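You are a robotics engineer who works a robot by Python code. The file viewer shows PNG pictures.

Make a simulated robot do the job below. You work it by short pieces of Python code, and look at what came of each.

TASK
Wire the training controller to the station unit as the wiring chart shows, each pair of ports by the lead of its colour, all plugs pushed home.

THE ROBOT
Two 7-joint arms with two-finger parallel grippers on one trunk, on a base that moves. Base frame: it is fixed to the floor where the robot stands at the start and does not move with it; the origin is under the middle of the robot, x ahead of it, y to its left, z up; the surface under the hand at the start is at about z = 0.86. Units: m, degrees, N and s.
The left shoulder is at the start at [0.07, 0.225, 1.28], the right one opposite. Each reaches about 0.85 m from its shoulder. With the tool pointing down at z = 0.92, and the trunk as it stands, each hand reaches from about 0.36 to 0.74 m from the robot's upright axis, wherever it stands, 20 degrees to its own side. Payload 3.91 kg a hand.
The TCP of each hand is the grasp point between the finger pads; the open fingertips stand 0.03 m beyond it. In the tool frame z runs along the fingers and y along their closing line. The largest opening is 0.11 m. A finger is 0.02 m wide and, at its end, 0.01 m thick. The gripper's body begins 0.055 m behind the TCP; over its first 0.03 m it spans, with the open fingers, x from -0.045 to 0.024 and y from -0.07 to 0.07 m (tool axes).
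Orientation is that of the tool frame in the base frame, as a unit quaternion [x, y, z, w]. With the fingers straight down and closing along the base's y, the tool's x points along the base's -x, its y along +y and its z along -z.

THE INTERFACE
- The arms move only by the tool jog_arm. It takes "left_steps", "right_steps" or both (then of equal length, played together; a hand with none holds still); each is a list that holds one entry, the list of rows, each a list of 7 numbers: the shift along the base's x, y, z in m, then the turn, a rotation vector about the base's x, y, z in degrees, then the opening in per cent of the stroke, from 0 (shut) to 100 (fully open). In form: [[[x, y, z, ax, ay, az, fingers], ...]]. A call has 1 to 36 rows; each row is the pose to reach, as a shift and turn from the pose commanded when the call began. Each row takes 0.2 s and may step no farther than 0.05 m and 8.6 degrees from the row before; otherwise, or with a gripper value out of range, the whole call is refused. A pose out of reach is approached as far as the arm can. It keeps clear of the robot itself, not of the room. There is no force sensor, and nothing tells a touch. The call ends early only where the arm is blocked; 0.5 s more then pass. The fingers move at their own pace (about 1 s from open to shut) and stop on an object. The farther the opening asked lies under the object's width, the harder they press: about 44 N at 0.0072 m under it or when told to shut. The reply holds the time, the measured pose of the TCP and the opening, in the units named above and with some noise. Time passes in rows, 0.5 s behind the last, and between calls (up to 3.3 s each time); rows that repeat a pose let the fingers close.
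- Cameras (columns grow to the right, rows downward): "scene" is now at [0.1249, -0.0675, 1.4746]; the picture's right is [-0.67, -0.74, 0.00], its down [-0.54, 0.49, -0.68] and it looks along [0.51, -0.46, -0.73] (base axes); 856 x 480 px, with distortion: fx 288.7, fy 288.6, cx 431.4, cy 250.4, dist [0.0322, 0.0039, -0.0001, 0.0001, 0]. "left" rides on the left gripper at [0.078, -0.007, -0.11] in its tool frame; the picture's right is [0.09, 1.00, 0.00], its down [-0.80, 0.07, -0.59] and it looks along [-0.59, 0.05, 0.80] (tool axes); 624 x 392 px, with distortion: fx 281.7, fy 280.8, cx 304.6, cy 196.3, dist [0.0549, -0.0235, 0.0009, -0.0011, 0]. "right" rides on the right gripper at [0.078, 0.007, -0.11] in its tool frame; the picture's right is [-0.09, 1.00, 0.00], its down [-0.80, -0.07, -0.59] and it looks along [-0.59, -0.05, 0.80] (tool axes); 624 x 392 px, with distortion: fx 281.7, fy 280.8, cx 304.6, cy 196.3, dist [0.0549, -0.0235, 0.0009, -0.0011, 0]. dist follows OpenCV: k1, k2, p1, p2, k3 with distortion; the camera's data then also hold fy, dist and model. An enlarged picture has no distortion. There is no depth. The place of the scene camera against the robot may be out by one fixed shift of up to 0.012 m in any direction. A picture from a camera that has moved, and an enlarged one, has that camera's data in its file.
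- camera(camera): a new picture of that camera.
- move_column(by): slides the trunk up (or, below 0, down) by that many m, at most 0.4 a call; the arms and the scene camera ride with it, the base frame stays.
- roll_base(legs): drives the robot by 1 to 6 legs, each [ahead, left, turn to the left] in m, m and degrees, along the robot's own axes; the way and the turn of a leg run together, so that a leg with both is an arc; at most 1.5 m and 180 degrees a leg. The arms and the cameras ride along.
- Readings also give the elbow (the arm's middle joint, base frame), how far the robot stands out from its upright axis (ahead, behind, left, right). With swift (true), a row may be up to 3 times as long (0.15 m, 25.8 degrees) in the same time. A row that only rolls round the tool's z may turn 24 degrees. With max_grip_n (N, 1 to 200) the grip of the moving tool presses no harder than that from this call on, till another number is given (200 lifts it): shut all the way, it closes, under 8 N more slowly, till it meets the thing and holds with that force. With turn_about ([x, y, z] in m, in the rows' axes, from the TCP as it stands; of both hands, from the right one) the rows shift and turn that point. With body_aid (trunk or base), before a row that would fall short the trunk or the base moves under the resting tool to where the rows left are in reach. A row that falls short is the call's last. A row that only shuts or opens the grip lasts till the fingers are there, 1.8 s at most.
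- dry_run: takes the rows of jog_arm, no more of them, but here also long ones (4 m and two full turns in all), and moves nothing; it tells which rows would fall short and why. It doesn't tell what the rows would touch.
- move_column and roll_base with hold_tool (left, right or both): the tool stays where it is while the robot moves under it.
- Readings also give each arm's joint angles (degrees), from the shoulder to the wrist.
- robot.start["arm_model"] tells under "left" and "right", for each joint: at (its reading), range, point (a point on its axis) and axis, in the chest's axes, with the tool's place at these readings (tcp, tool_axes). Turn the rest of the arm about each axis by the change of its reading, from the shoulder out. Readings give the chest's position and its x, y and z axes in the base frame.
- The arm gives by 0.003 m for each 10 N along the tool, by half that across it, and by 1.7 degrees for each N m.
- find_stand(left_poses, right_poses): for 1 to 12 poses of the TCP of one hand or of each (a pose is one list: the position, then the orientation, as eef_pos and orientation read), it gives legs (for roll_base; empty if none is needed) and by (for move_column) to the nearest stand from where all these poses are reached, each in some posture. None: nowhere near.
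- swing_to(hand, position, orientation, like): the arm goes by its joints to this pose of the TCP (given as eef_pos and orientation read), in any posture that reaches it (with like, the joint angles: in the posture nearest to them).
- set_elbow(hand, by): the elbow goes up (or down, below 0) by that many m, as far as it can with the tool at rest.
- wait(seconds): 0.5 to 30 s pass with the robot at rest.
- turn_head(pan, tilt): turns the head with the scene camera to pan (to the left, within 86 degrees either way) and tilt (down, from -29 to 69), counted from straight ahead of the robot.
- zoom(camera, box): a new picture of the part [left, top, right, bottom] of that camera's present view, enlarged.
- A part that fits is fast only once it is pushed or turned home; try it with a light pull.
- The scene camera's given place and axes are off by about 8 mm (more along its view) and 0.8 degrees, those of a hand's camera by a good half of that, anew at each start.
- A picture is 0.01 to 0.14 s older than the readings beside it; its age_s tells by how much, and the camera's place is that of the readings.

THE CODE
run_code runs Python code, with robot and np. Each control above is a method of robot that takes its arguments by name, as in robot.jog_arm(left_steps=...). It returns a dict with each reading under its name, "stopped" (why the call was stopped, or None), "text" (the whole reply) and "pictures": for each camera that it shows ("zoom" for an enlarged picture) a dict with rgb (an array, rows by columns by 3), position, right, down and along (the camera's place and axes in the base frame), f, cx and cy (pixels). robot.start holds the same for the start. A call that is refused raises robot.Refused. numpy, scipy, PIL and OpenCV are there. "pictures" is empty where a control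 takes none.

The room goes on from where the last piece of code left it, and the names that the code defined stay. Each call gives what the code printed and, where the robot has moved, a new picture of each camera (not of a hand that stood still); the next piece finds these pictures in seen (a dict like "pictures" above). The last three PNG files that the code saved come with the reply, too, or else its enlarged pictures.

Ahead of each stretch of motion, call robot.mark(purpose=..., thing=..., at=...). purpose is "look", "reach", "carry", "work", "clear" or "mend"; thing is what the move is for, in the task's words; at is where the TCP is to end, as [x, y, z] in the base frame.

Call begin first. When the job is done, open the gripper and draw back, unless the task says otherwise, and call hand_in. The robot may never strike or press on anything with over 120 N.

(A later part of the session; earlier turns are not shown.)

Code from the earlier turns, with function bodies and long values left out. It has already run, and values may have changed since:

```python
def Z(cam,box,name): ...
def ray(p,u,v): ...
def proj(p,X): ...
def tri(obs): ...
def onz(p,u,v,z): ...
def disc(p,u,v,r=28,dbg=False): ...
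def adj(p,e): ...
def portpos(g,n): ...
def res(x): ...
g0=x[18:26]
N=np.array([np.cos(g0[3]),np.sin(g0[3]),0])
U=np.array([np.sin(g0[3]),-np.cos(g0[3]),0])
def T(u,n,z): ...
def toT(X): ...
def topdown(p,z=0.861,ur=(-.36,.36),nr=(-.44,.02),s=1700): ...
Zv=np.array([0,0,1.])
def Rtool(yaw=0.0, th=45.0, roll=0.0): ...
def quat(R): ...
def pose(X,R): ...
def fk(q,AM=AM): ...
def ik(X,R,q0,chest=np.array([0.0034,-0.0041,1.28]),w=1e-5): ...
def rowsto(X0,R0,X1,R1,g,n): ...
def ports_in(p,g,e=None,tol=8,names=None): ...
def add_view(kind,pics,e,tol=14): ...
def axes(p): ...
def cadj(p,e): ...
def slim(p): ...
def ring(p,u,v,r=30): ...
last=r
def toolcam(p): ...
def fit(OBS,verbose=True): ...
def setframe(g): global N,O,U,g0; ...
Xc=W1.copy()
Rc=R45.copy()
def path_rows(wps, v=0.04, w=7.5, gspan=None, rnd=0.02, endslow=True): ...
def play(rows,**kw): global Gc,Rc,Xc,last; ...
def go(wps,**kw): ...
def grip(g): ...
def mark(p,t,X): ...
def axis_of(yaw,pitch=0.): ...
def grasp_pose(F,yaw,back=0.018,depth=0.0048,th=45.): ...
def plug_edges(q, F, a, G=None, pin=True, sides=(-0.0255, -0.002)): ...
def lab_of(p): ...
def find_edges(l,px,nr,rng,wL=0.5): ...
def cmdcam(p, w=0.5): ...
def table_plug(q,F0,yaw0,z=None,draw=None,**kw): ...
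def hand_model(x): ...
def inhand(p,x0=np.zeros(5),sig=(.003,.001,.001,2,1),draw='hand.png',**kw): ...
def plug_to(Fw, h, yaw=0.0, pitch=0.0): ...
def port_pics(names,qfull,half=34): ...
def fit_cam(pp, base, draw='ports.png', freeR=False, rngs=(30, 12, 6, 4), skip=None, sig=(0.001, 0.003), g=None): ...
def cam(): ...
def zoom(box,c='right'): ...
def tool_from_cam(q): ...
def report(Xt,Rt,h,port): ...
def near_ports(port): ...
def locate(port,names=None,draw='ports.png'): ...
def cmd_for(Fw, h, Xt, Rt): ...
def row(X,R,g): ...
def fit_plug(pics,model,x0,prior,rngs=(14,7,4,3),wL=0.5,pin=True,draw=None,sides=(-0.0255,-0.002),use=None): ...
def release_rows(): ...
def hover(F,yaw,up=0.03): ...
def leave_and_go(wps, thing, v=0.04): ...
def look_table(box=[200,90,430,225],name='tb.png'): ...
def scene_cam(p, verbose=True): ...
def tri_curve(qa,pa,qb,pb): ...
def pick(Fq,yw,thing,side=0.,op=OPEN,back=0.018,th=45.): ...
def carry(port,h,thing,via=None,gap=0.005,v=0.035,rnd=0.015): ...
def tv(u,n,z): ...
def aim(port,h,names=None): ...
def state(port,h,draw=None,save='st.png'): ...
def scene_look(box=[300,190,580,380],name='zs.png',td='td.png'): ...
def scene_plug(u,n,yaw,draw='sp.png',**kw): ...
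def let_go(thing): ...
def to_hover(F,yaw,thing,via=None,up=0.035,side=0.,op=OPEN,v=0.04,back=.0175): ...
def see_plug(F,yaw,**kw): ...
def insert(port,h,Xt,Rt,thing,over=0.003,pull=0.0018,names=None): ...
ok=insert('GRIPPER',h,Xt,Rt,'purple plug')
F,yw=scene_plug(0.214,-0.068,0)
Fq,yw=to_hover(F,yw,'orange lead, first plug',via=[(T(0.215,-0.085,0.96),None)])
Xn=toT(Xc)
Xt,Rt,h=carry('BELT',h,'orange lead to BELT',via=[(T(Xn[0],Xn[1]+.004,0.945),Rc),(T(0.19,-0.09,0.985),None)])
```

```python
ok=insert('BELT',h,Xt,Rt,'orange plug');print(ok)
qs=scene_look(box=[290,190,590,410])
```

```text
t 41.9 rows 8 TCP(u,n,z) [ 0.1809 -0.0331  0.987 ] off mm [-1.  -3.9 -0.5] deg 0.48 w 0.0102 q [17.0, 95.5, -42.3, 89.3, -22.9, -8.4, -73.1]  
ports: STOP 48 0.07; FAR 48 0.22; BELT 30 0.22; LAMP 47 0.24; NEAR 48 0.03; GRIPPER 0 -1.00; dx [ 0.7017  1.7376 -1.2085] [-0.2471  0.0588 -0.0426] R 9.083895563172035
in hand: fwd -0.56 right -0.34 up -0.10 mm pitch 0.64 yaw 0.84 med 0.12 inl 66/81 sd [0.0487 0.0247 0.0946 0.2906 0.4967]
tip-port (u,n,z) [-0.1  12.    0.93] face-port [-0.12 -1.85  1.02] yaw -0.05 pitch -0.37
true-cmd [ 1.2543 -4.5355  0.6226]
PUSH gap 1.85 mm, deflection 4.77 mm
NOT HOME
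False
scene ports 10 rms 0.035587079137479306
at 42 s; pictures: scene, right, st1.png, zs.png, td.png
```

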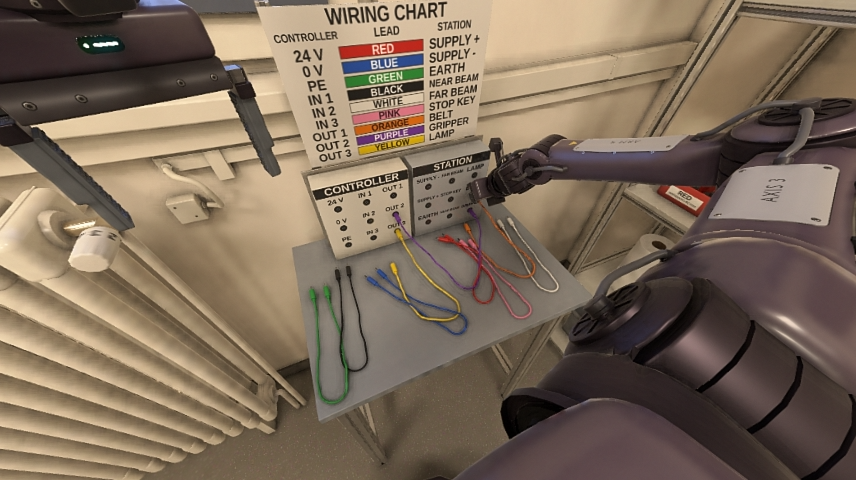

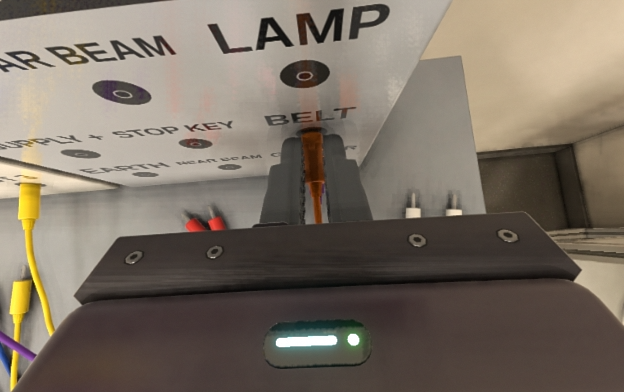

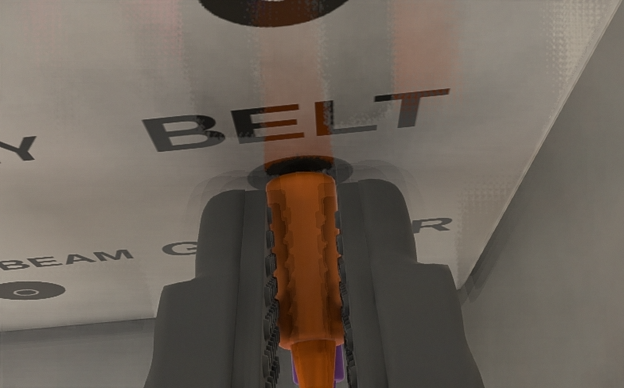

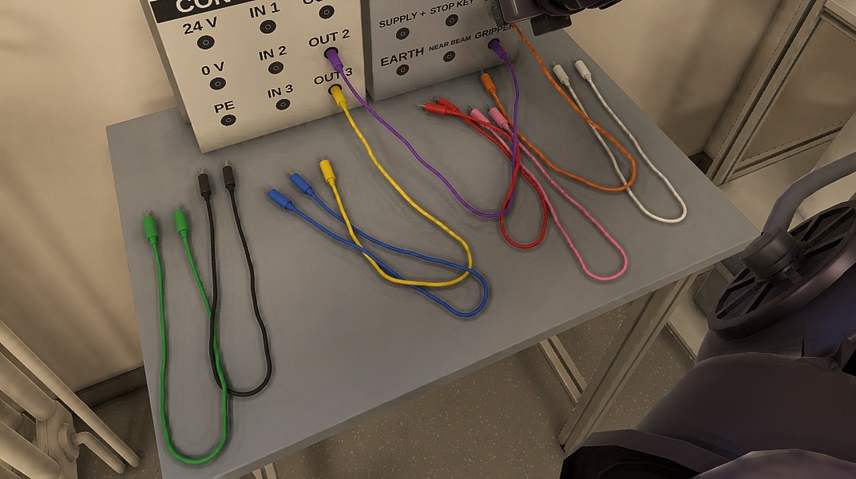

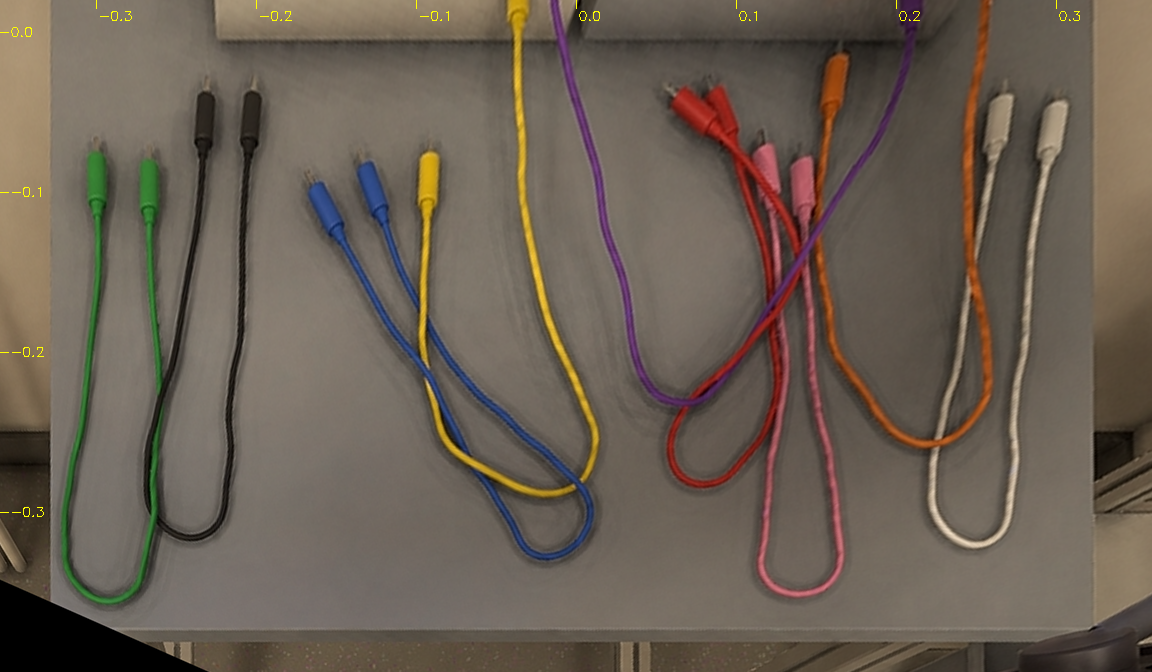

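```python
mark('work','orange plug into BELT',Xc+N*.002)
play([row(Xc-Zv*.0007,Rc,0),row(Xc-Zv*.0009+N*.001,Rc,0),row(Xc-Zv*.001+N*.002,Rc,0),row(Xc-Zv*.001+N*.002,Rc,0)])
print(state('BELT',h,save='st1.png'))
```

```text
t 43.1 rows 4 TCP(u,n,z) [ 0.1821 -0.0306  0.9875] off mm [ 0.1 -3.4  1. ] deg 0.46 w 0.0102 q [17.2, 94.8, -41.9, 88.6, -23.2, -8.4, -73.7]  
ports: STOP 48 0.06; FAR 48 0.24; BELT 17 0.22; LAMP 47 0.25; NEAR 48 0.03; GRIPPER 0 -1.00; dx [ 1.2673  1.859  -1.3149] [-0.1849  0.0488 -0.107 ] R 9.083032546659714
in hand: fwd -0.86 right -0.34 up -0.15 mm pitch 0.78 yaw 1.05 med 0.20 inl 66/81 sd [0.0545 0.0249 0.0965 0.2946 0.5106]
tip-port (u,n,z) [-0.16 13.38  0.87] face-port [-0.12 -0.47  0.91] yaw 0.17 pitch -0.14
true-cmd [ 1.2726 -4.8929  1.5105]
(np.float64(-0.47457100146487174), array([ 1.2726, -4.8929,  1.5105]))
at 43 s; pictures: scene, st1.png
```

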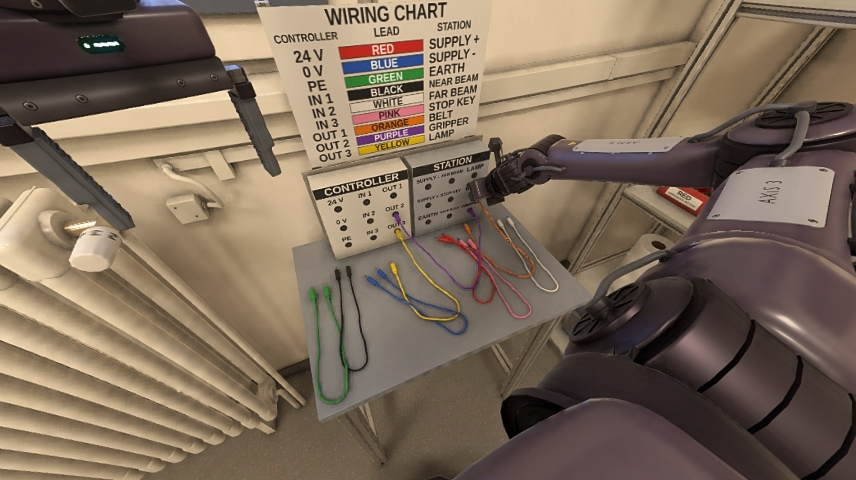

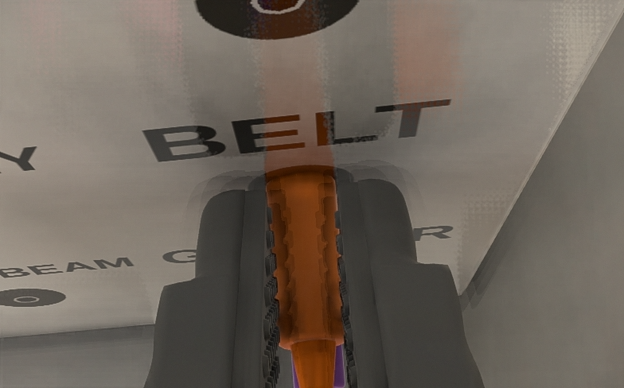

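```python
play([row(Xc+N*.0012-Zv*.0004,Rc,0)]*2)
print(state('BELT',h,save='st1.png'))
```

```text
t 43.6 rows 2 TCP(u,n,z) [ 0.1821 -0.0306  0.9875] off mm [ 0.1 -4.6  1.4] deg 0.46 w 0.0102 q [17.2, 94.7, -41.8, 88.5, -23.4, -8.4, -73.8]  
ports: STOP 48 0.06; FAR 47 0.22; BELT 18 0.07; LAMP 46 0.23; NEAR 48 0.04; GRIPPER 0 -1.00; dx [ 1.2981  2.3667 -1.6155] [-0.2079  0.0513 -0.1045] R 9.082087615887794
in hand: fwd -0.86 right -0.34 up -0.15 mm pitch 0.77 yaw 1.09 med 0.20 inl 66/81 sd [0.0544 0.025  0.0965 0.2946 0.5111]
tip-port (u,n,z) [-0.17 13.38  0.86] face-port [-0.12 -0.47  0.9 ] yaw 0.22 pitch -0.19
true-cmd [ 1.27   -6.0771  1.9252]
(np.float64(-0.47402563031190104), array([ 1.27  , -6.0771,  1.9252]))
at 44 s; pictures: scene, st1.png
```

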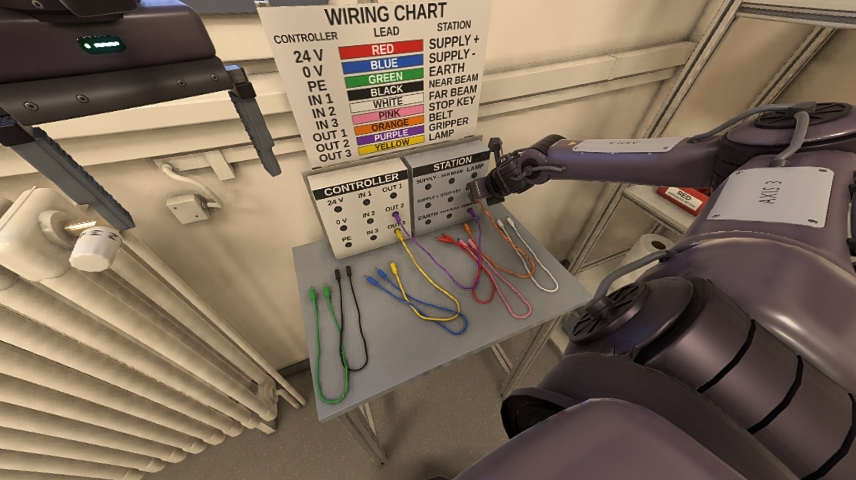

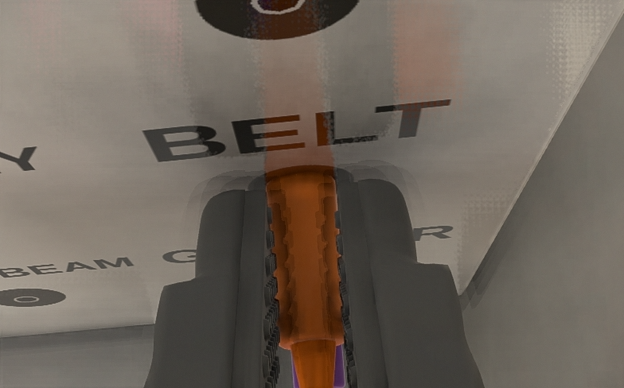

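```python
mark('work','orange plug, light pull',Xc-N*.008)
play([row(Xc-N*.005+Zv*.0015,Rc,0),row(Xc-N*.008+Zv*.0024,Rc,0)])
print(state('BELT',h,save=None))
zs=Z('scene',[425,200,515,270],'zs.png')
F,yw=scene_plug(0.164,-0.016,-8)
```

```text
t 44.4 rows 2 TCP(u,n,z) [ 0.1821 -0.0307  0.9873] off mm [ 0.2  3.3 -1.2] deg 0.11 w 0.0102 q [16.8, 96.2, -42.8, 90.0, -21.7, -8.6, -72.5]  
ports: STOP 48 0.05; FAR 47 0.23; BELT 18 0.08; LAMP 47 0.24; NEAR 48 0.04; GRIPPER 0 -1.00; dx [ 0.8473 -1.6348  0.1206] [-0.0681  0.0405 -0.0615] R 9.082543782612122
in hand: fwd -0.83 right -0.33 up -0.15 mm pitch 0.77 yaw 1.10 med 0.21 inl 66/81 sd [0.0542 0.025  0.0964 0.2944 0.5106]
tip-port (u,n,z) [-0.17 13.4   0.9 ] face-port [-0.13 -0.45  0.87] yaw 0.17 pitch 0.11
true-cmd [ 1.2261  1.7896 -0.6708]
(np.float64(-0.44613292516815334), array([ 1.2261,  1.7896, -0.6708]))
scene plug [ 0.1632 -0.0197  0.865 ] -8.7 0.2529870235894617 66 66
at 44 s; pictures: scene, zs.png
```

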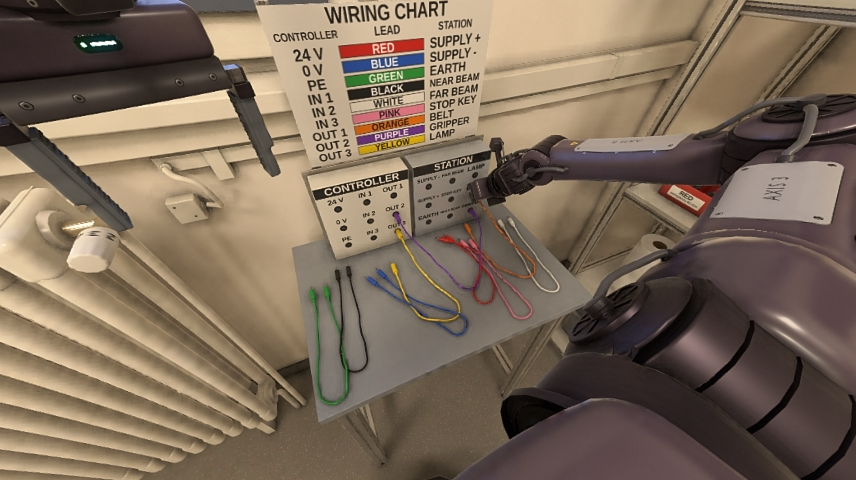

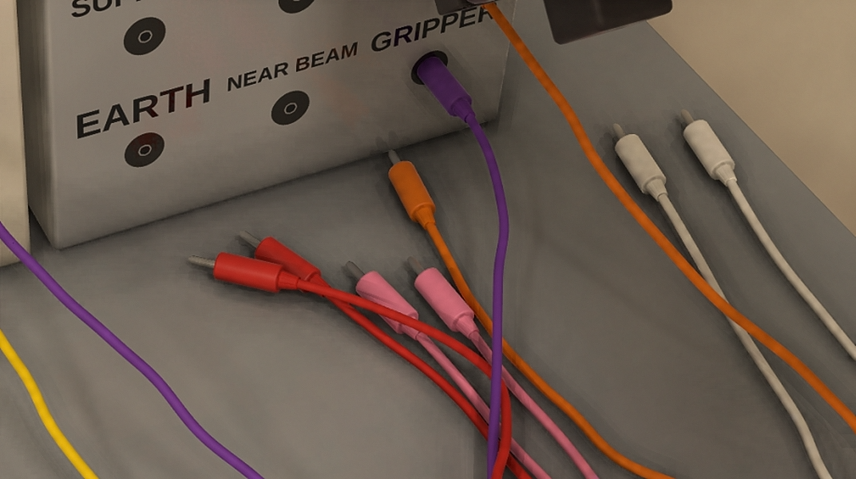

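```python
F,yw=scene_plug(-0.266,-0.08,0)
let_go('orange plug in BELT')
Fq,yw=to_hover(F,yw,'green lead, first plug',via=[(T(0.10,-0.10,1.03),None),(T(-0.12,-0.115,1.02),None),(T(-0.245,-0.113,0.975),None)],v=0.045)
```

```text
scene plug [-0.2667 -0.0843  0.865 ] -0.1 0.25228241701384896 66 66
t 45.2 rows 1 TCP(u,n,z) [ 0.1815 -0.0315  0.9881] off mm [-0.4  1.5 -0.4] deg 0.21 w 0.0241 q [16.9, 96.0, -42.7, 89.9, -22.0, -8.5, -72.6]  
t 49.0 rows 17 TCP(u,n,z) [-0.2692 -0.1175  0.9235] off mm [-2.4 -0.7 -0.1] deg 0.18 w 0.0241 q [47.4, 38.4, -66.6, 97.5, -44.4, -71.2, -55.9]  
plug [-0.2657 -0.084   0.8639] 0.11 med 0.13 inl 81/81
at 49 s; pictures: scene, right, tb.png
```

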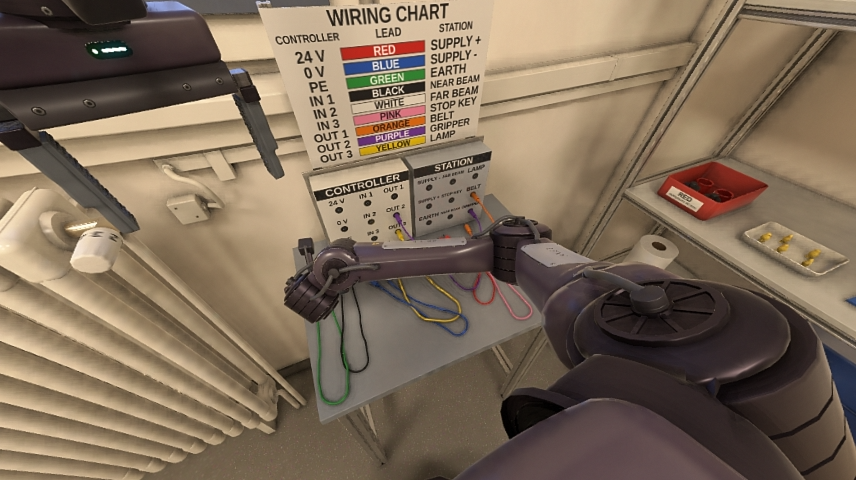

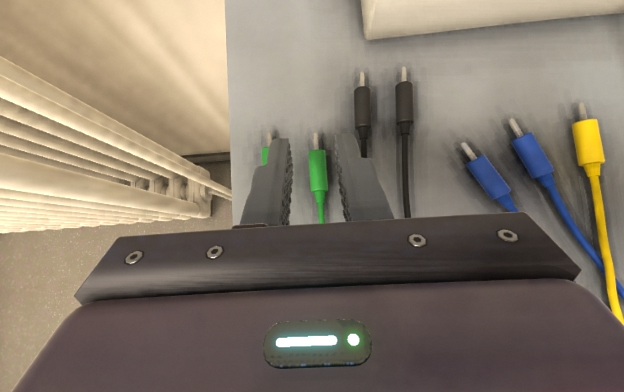

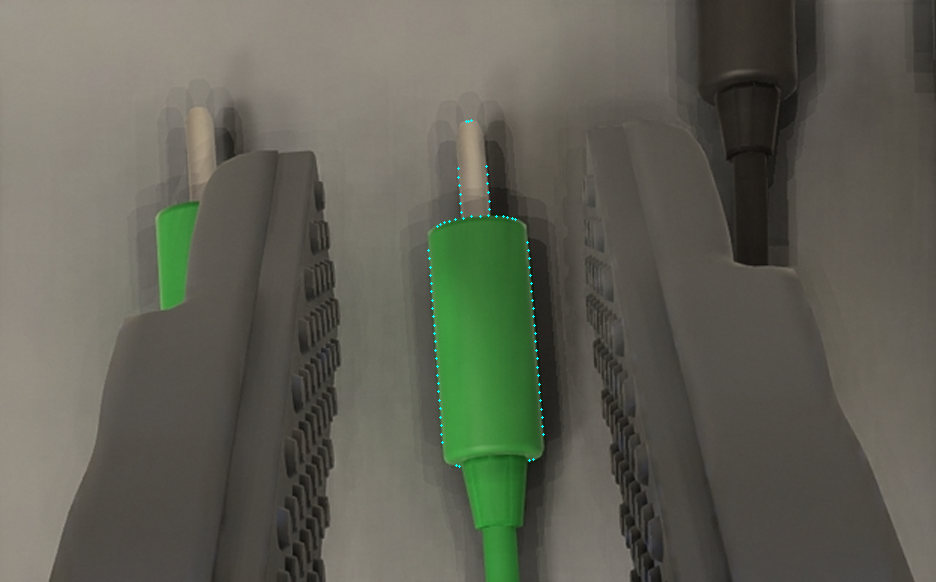

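```python
Fq[2]=(Fq[2]+.8646)/2
h=pick(Fq,yw,'green lead, first plug',back=0.0175)
assert 0.009<last['right_grip_width']<0.012 and abs(h[2])<.002 and abs(h[3])<3
BIAS=-U*.0007
def PV(u,n,z,yaw=0.):  # waypoint given for the held plug's face
    return plug_to(T(u,n,z),h,yaw=yaw)
Xt,Rt,h=carry('EARTH',h,'green lead to EARTH',via=[PV(-0.262,-0.086,0.895),PV(-0.13,-0.115,0.935),PV(0.0,-0.12,0.948),PV(0.047,-0.085,0.92)],v=0.032)
qs=scene_look(box=[290,190,590,410])
```

```text
t 51.0 rows 5 TCP(u,n,z) [-0.2657 -0.1164  0.8877] off mm [-0.1  0.  -0.1] deg 0.16 w 0.0107 q [50.6, 39.6, -77.1, 94.7, -33.6, -67.1, -58.3]  
in hand: fwd 0.69 right 0.03 up -0.37 mm pitch 0.80 yaw -0.42 med 0.17 inl 81/81 sd [0.102  0.0167 0.2508 0.4104 0.2722]
t 55.6 rows 21 TCP(u,n,z) [ 0.0461 -0.0528  0.9263] off mm [-0.4 -0.7 -0.8] deg 0.23 w 0.0107 q [35.1, 82.5, -61.6, 98.8, -21.8, -28.9, -73.7]  
ports: OUT3 36 0.22; OUT2 34 0.26; EARTH 48 0.21; SUP+ 48 0.27; NEAR 48 0.08; STOP 27 0.26; dx [ 0.6633 -0.5505 -0.4893] [-0.0961 -0.0589  0.0259] R 9.077029602519826
in hand: fwd 0.71 right -0.01 up -0.43 mm pitch 0.91 yaw -0.41 med 0.23 inl 81/81 sd [0.0525 0.0179 0.1092 0.3849 0.2966]
tip-port (u,n,z) [ 0.93 -5.28  0.16] face-port [  0.91 -19.13   0.17] yaw -0.08 pitch -0.06
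true-cmd [ 1.6743 -0.2243  0.3373] [ 0.2134  0.1118 -0.0866]
scene ports 8 rms 0.029343879851838586
at 56 s; pictures: scene, right, hand.png, zs.png, td.png
```

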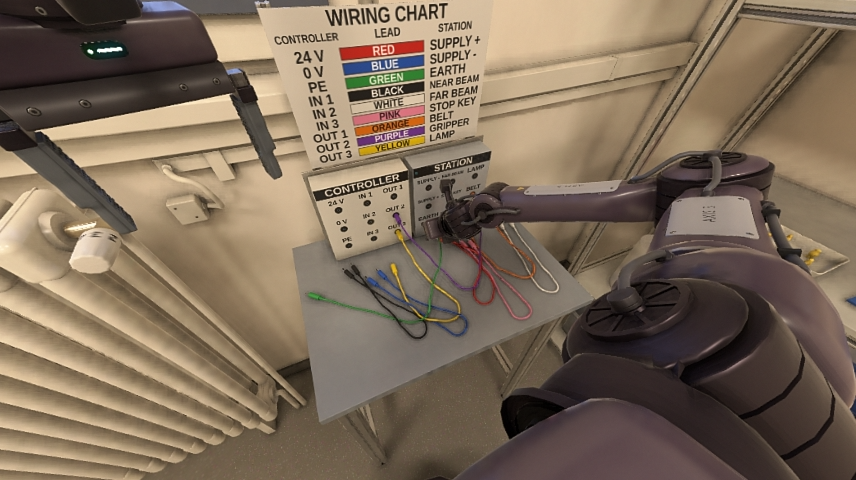

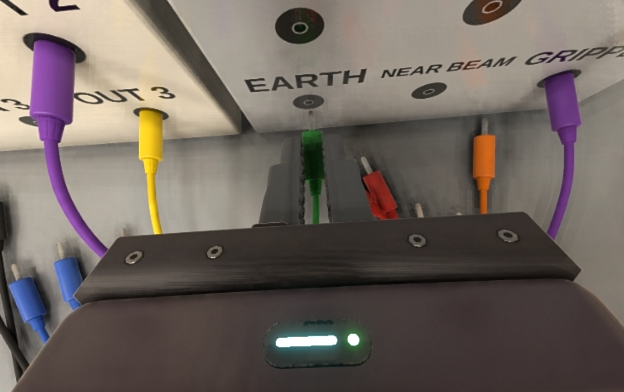

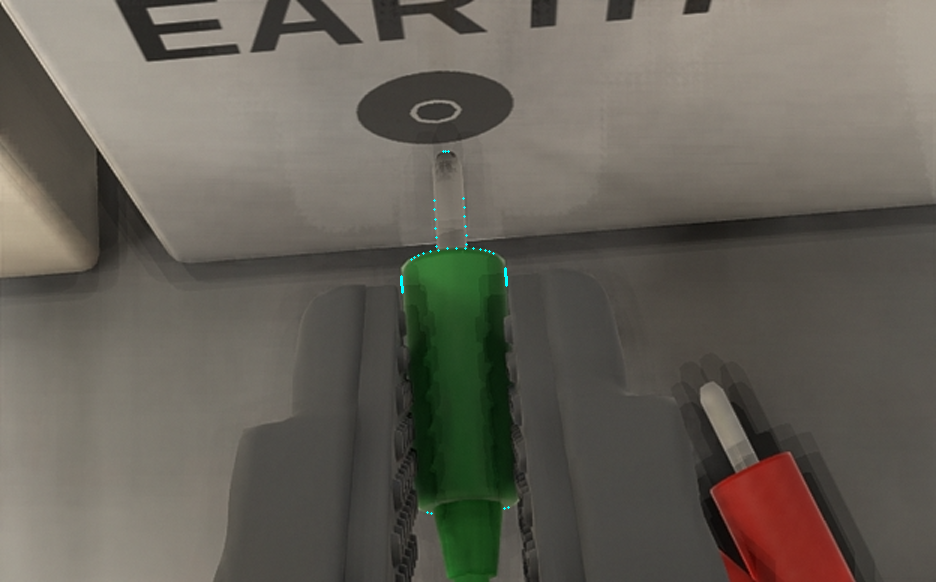

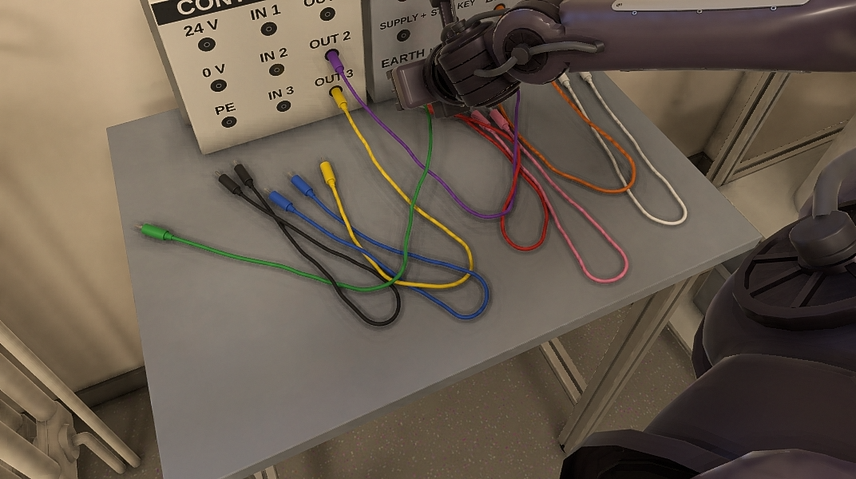

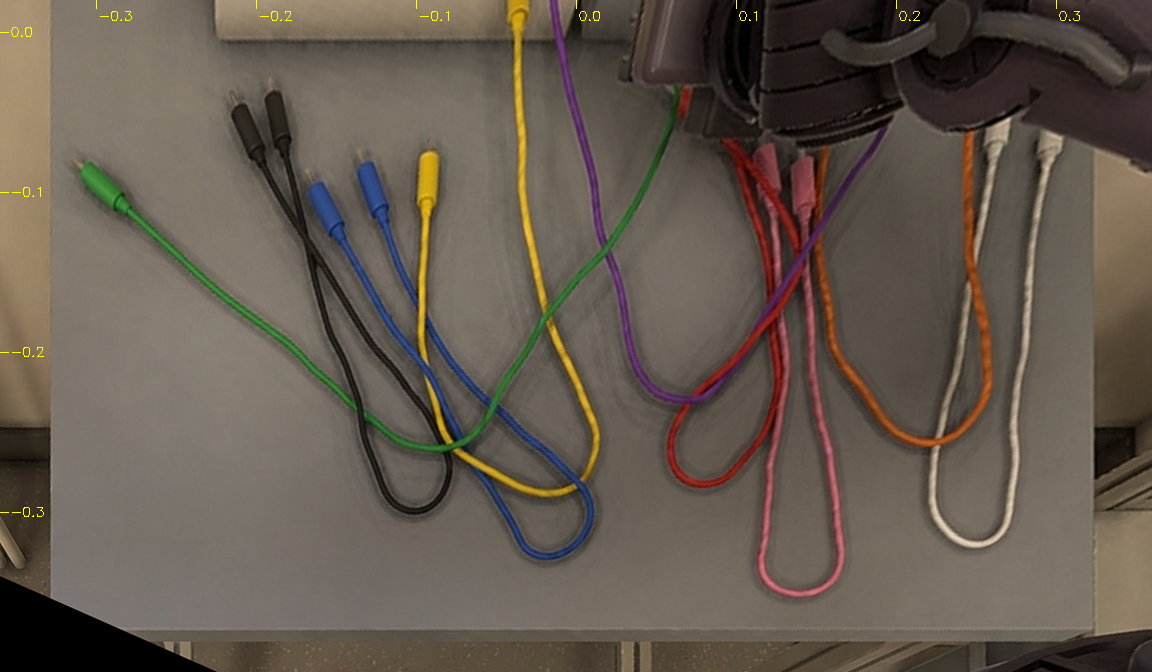

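```python
def insert(port,h,Xt,Rt,thing,over=0.0052,pull=0.0018,names=None):
    Pt=portpos(g0,port);Xs,Rs=cmd_for(Pt,h,Xt,Rt);free=(toT(Xt)-toT(Xc))[1]*1000
    mark('work',thing+' into '+port,plug_to(Pt,h)[0])
    play([row(Xs+N*d-Zv*dz,Rs,0) for d,dz in((-.0175,0),(-.0155,0),(-.0125,.0001),(-.0083,.0004),(-.0036,.0007),(.001,.001),(over,.0012),(over,.0012))])
    gap,d=state(port,h,save='st1.png')
    print('PUSH gap %.2f mm, deflection %.2f mm'%(-gap,free-d[1]))
    if gap<-0.8: print('NOT HOME');return False
    mark('work',thing+', light pull',Xs-N*pull)
    play([row(Xs+N*.001,Rs,0),row(Xs-N*pull+Zv*.0003,Rs,0)])
    gap2,d=state(port,h,save=None)
    print('PULL gap %.2f mm, deflection %.2f mm'%(-gap2,d[1]-free))
    return gap2>gap-0.5
ok=insert('EARTH',h,Xt,Rt,'green plug');print(ok)
qs=scene_look(box=[290,190,590,410],td=None)
F,yw=scene_plug(-0.306,-0.087,42)
```

```text
t 57.3 rows 8 TCP(u,n,z) [ 0.0457 -0.0338  0.9277] off mm [ 0.2 -6.   2. ] deg 0.4 w 0.0107 q [36.9, 78.6, -60.6, 93.8, -24.2, -28.2, -75.8]  
ports: OUT3 34 0.21; OUT2 35 0.28; EARTH 31 0.23; SUP+ 47 0.23; NEAR 48 0.08; STOP 45 0.27; dx [ 1.1322  2.2054 -0.577 ] [-0.1567  0.1127  0.0669] R 9.07886711714435
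in hand: fwd 0.61 right 0.05 up -0.48 mm pitch 0.93 yaw -0.44 med 0.22 inl 66/81 sd [0.0484 0.0255 0.0946 0.2901 0.4915]
tip-port (u,n,z) [ 0.03 13.74 -0.45] face-port [ 0.   -0.11 -0.44] yaw -0.12 pitch -0.06
true-cmd [ 1.457  -5.4004  1.1983]
PUSH gap 0.11 mm, deflection 5.18 mm
t 58.1 rows 2 TCP(u,n,z) [ 0.0457 -0.0338  0.9276] off mm [0.2 1.  0.4] deg 0.32 w 0.0107 q [36.5, 79.5, -60.7, 95.0, -23.6, -28.4, -75.4]  
ports: OUT3 34 0.23; OUT2 35 0.24; EARTH 31 0.22; SUP+ 48 0.22; NEAR 48 0.07; STOP 45 0.24; dx [ 0.7588 -1.34    0.0897] [-0.0776  0.0305  0.0459] R 9.08239736633223
in hand: fwd 0.62 right 0.06 up -0.48 mm pitch 0.94 yaw -0.45 med 0.23 inl 66/81 sd [0.0485 0.0254 0.0946 0.2901 0.4914]
tip-port (u,n,z) [ 0.05 13.74 -0.41] face-port [ 0.02 -0.11 -0.43] yaw -0.12 pitch 0.08
true-cmd [ 1.5269  1.5325 -0.3711]
PULL gap 0.11 mm, deflection 1.76 mm
True
scene ports 8 rms 0.033671236226208066
scene plug [-0.3059 -0.0879  0.865 ] 48.3 0.3139757634462015 66 66
at 58 s; pictures: scene, right, st1.png, zs.png
```

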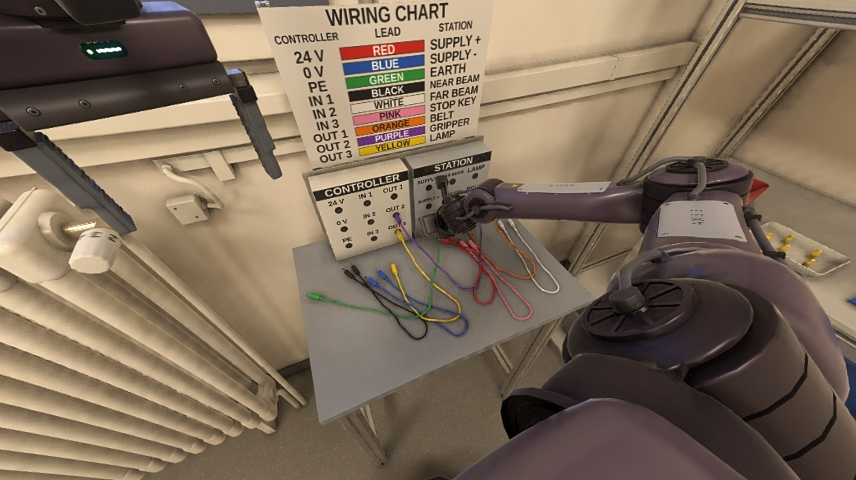

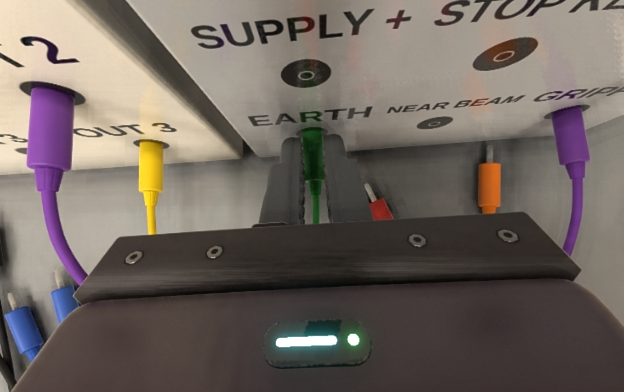

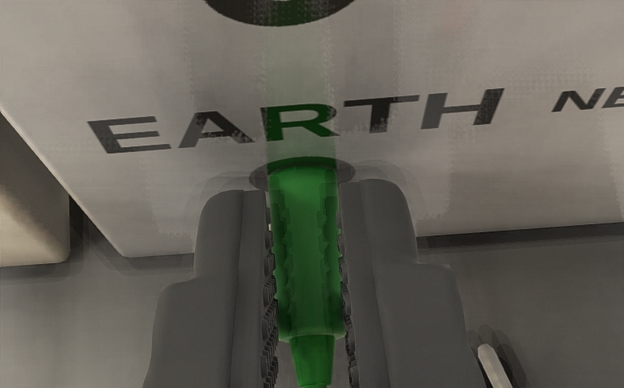

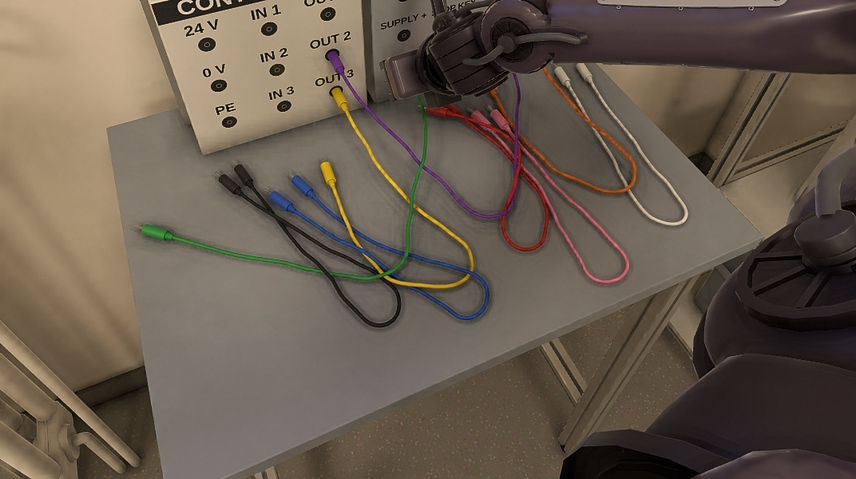

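```python
let_go('green plug in EARTH')
Fq,yw=to_hover(F,yw,'green lead, second plug',via=[(T(0.03,-0.11,0.995),Rtool(3)),(T(-0.08,-0.125,0.995),Rtool(18)),(T(-0.25,-0.115,0.965),Rtool(44))],v=0.045)
```

```text
t 58.8 rows 1 TCP(u,n,z) [ 0.0444 -0.0343  0.9265] off mm [-1.2 -0.5 -0.7] deg 0.33 w 0.0248 q [36.4, 79.5, -60.7, 94.9, -23.5, -28.0, -75.7]  
t 62.0 rows 14 TCP(u,n,z) [-0.2844 -0.112   0.9234] off mm [-2.7 -2.6 -0.2] deg 0.35 w 0.0248 q [45.0, 51.4, -64.0, 98.0, -31.4, -25.5, -104.5]  
plug [-0.306  -0.0872  0.865 ] 48.25 med 0.12 inl 81/81
at 62 s; pictures: scene, right, tb.png
```

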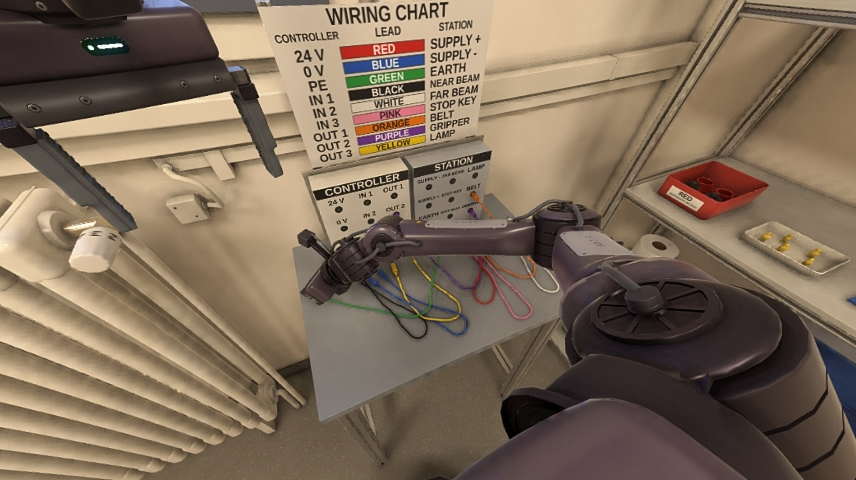

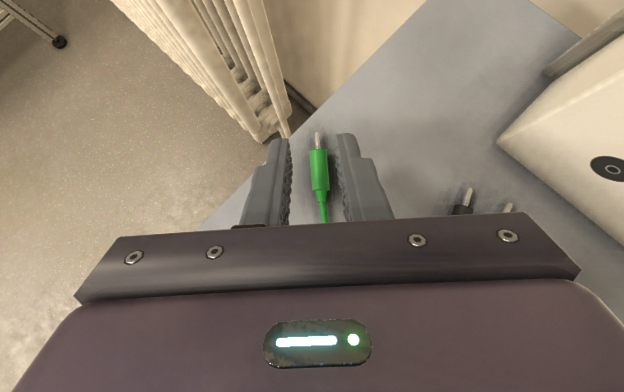

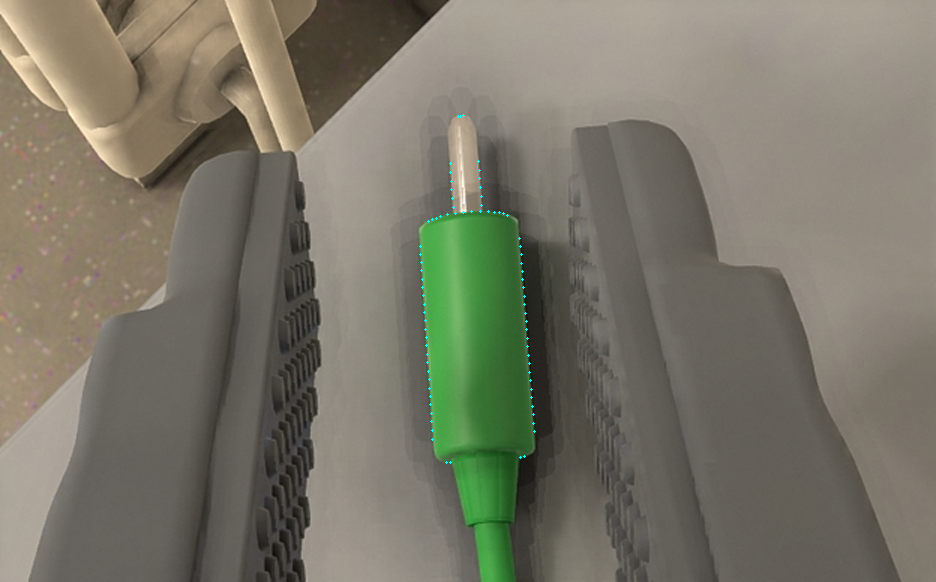

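```python
h=pick(Fq,yw,'green lead, second plug',back=0.0175)
assert 0.009<last['right_grip_width']<0.012 and abs(h[2])<.002 and abs(h[3])<3
BIAS=np.zeros(3)
Xt,Rt,h=carry('PE',h,'green lead to PE',via=[PV(-0.302,-0.086,0.89,46),PV(-0.21,-0.065,0.903,8)],v=0.03)
qs=scene_look(box=[290,190,590,410],td=None)
```

```text
t 63.9 rows 5 TCP(u,n,z) [-0.2831 -0.1094  0.8893] off mm [-1.3 -0.7  0.7] deg 0.35 w 0.0105 q [42.7, 49.6, -66.0, 93.7, -26.2, -23.8, -108.4]  
in hand: fwd 0.60 right -0.14 up -0.20 mm pitch 0.49 yaw -0.05 med 0.13 inl 81/81 sd [0.104  0.0166 0.2537 0.4092 0.2702]
t 66.8 rows 13 TCP(u,n,z) [-0.1837 -0.0519  0.9259] off mm [-0.4  0.3 -0.9] deg 0.31 w 0.0105 q [39.7, 48.4, -54.4, 95.4, -34.4, -59.2, -74.5]  
ports: PE 48 0.08; 0V 48 0.23; IN3 48 0.16; dx [-0.0572  0.0821 -0.3012] [-0.2165 -0.1117 -0.058 ] R 9.066989572713188
in hand: fwd 0.59 right -0.20 up -0.27 mm pitch 0.73 yaw 0.07 med 0.33 inl 81/81 sd [0.0535 0.0187 0.1104 0.385  0.2861]
tip-port (u,n,z) [ 0.28 -5.65 -0.8 ] face-port [  0.34 -19.5   -0.79] yaw 0.25 pitch -0.04
true-cmd [ 0.5594 -0.5198 -0.5531] [0.2689 0.2114 0.1359]
scene ports 4 rms 0.02618443536945274
at 67 s; pictures: scene, right, ports.png, hand.png, zs.png
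```

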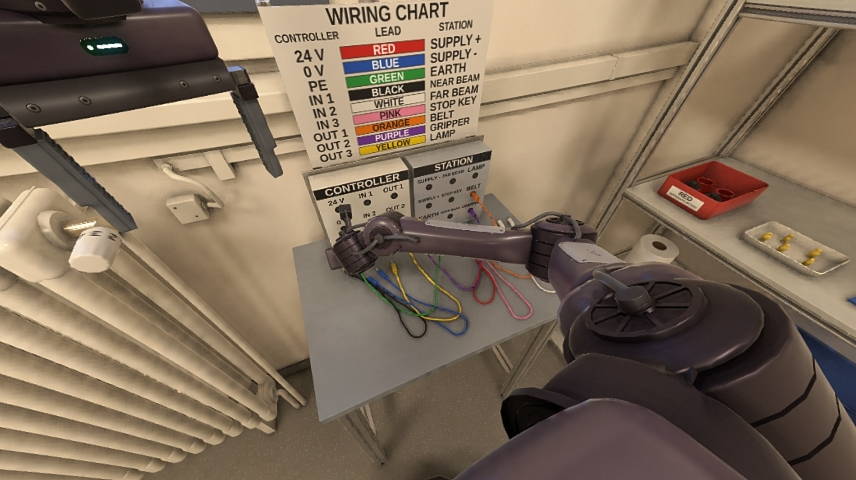

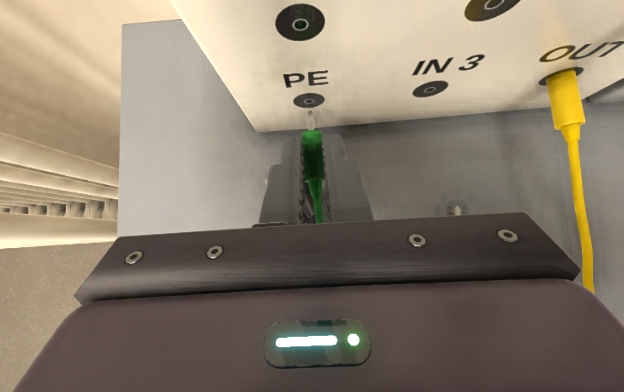

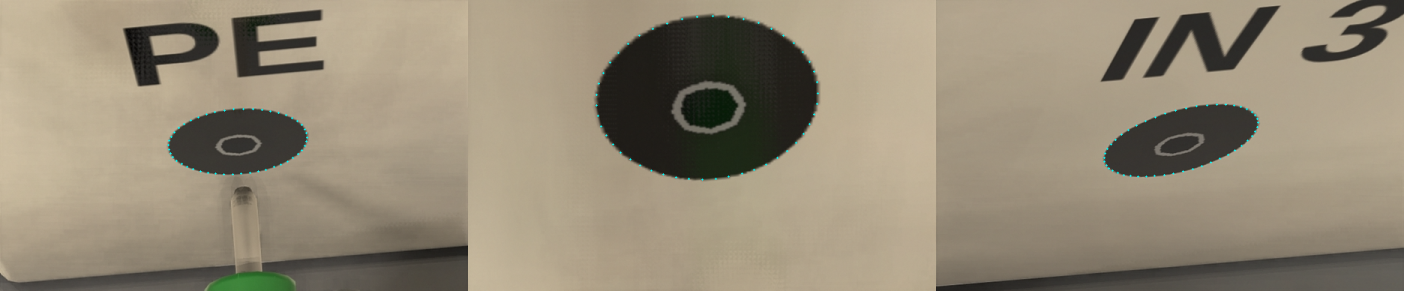

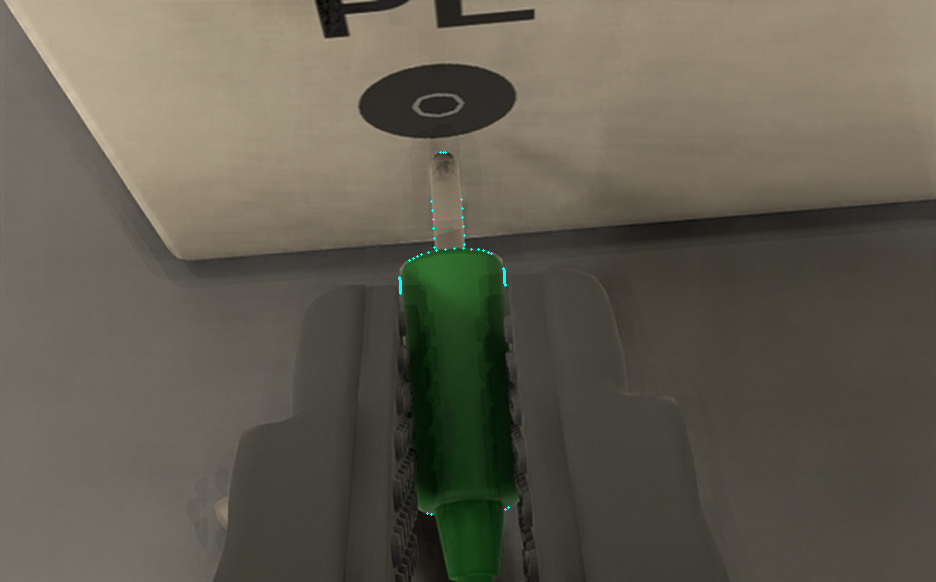

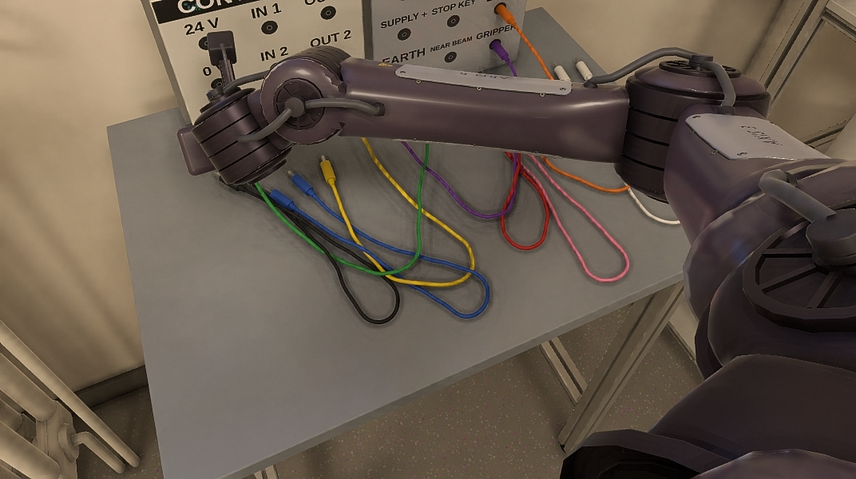

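```python
ok=insert('PE',h,Xt,Rt,'green plug');print(ok)
zs=Z('scene',[345,245,445,335],'zs.png')
F,yw=scene_plug(-0.162,-0.098,22)
F2,yw2=scene_plug(-0.133,-0.085,18)
```

```text
t 68.5 rows 8 TCP(u,n,z) [-0.1846 -0.0326  0.9276] off mm [-0.7 -5.1  1.3] deg 0.49 w 0.0105 q [42.0, 46.0, -54.2, 90.1, -35.3, -57.8, -76.4]  
ports: PE 33 0.21; 0V 48 0.22; IN3 48 0.06; IN2 46 0.23; dx [ 0.1545  1.5219 -1.3007] [-0.3569  0.0646 -0.1168] R 9.074054163911963
in hand: fwd 0.48 right -0.12 up -0.35 mm pitch 0.81 yaw -0.00 med 0.24 inl 66/81 sd [0.0521 0.0259 0.0958 0.2927 0.51  ]
tip-port (u,n,z) [ 0.   13.71  0.4 ] face-port [-0.01 -0.14  0.46] yaw -0.06 pitch -0.26
true-cmd [ 0.3272 -5.5971  1.3886]
PUSH gap 0.14 mm, deflection 5.08 mm
t 69.4 rows 2 TCP(u,n,z) [-0.1846 -0.0328  0.9272] off mm [-0.7  1.7 -0.6] deg 0.15 w 0.0105 q [41.7, 46.8, -54.7, 91.4, -34.0, -58.1, -76.3]  
ports: PE 33 0.21; 0V 48 0.23; IN3 48 0.06; IN2 46 0.25; dx [ 0.3722 -1.2155  0.5158] [-0.0837 -0.0435 -0.0097] R 9.076388354092177
in hand: fwd 0.51 right -0.12 up -0.34 mm pitch 0.81 yaw -0.05 med 0.22 inl 66/81 sd [0.0512 0.0253 0.0954 0.2921 0.5022]
tip-port (u,n,z) [ 0.03 13.72  0.47] face-port [-0.02 -0.13  0.41] yaw -0.20 pitch 0.26
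true-cmd [ 0.3715  1.1591 -0.482 ]
PULL gap 0.13 mm, deflection 1.68 mm
True
scene plug [-0.1625 -0.0984  0.865 ] 29.1 0.19965052526301152 61 66
scene plug [-0.1319 -0.0862  0.865 ] 19.6 0.348862109659291 66 66
at 69 s; pictures: scene, right, st1.png, zs.png
```

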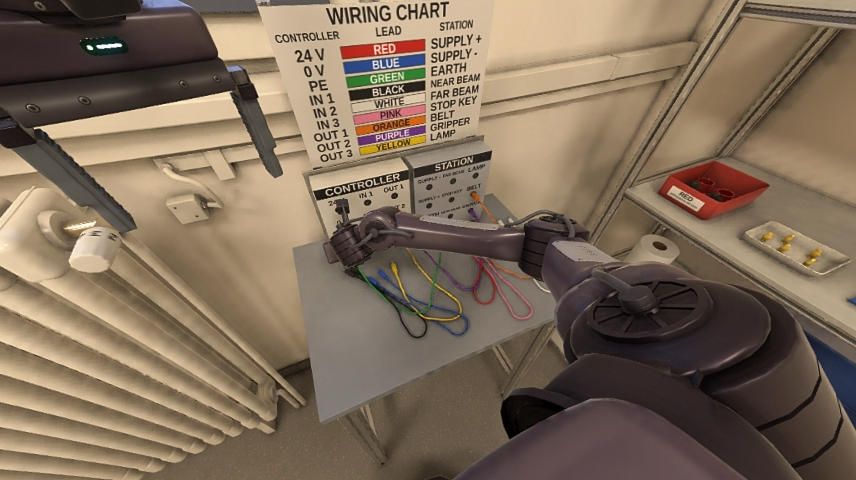

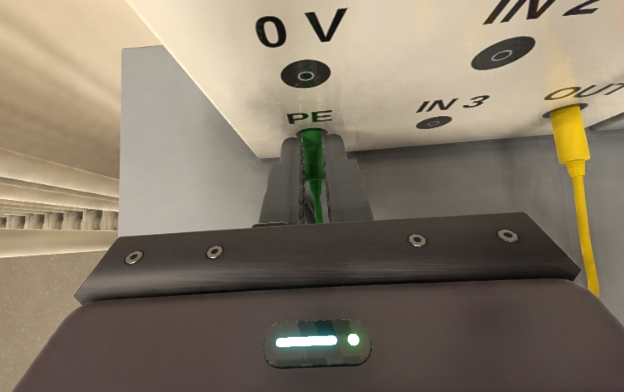

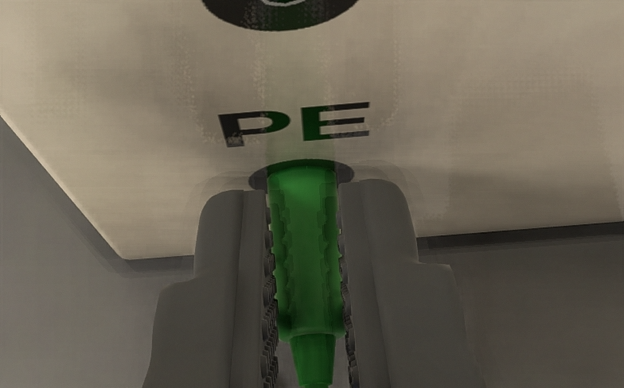

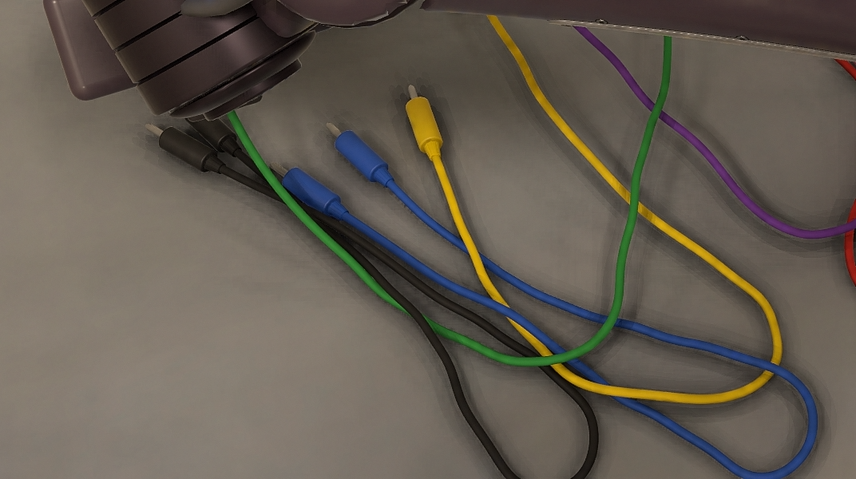

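```python
let_go('green plug in PE')
Fq,yw=to_hover(F,yw,'blue lead, first plug',via=[(T(-0.155,-0.105,0.965),Rtool(20))],op=19.,up=0.04,side=0.004)
zs=Z('scene',[335,240,425,310],'zs.png')
```

```text
t 70.3 rows 1 TCP(u,n,z) [-0.1837 -0.0341  0.9288] off mm [ 0.2 -0.6  1. ] deg 0.12 w 0.0246 q [41.7, 46.7, -54.5, 91.4, -34.3, -58.1, -76.2]  
t 72.6 rows 8 TCP(u,n,z) [-0.1443 -0.1251  0.9293] off mm [-1.  -0.4  0.7] deg 0.31 w 0.0215 q [28.9, 72.2, -54.7, 112.6, -22.4, -31.5, -93.2]  
plug [-0.1628 -0.097   0.8633] 28.58 med 0.17 inl 81/81
at 73 s; pictures: scene, right, tb.png, zs.png
```

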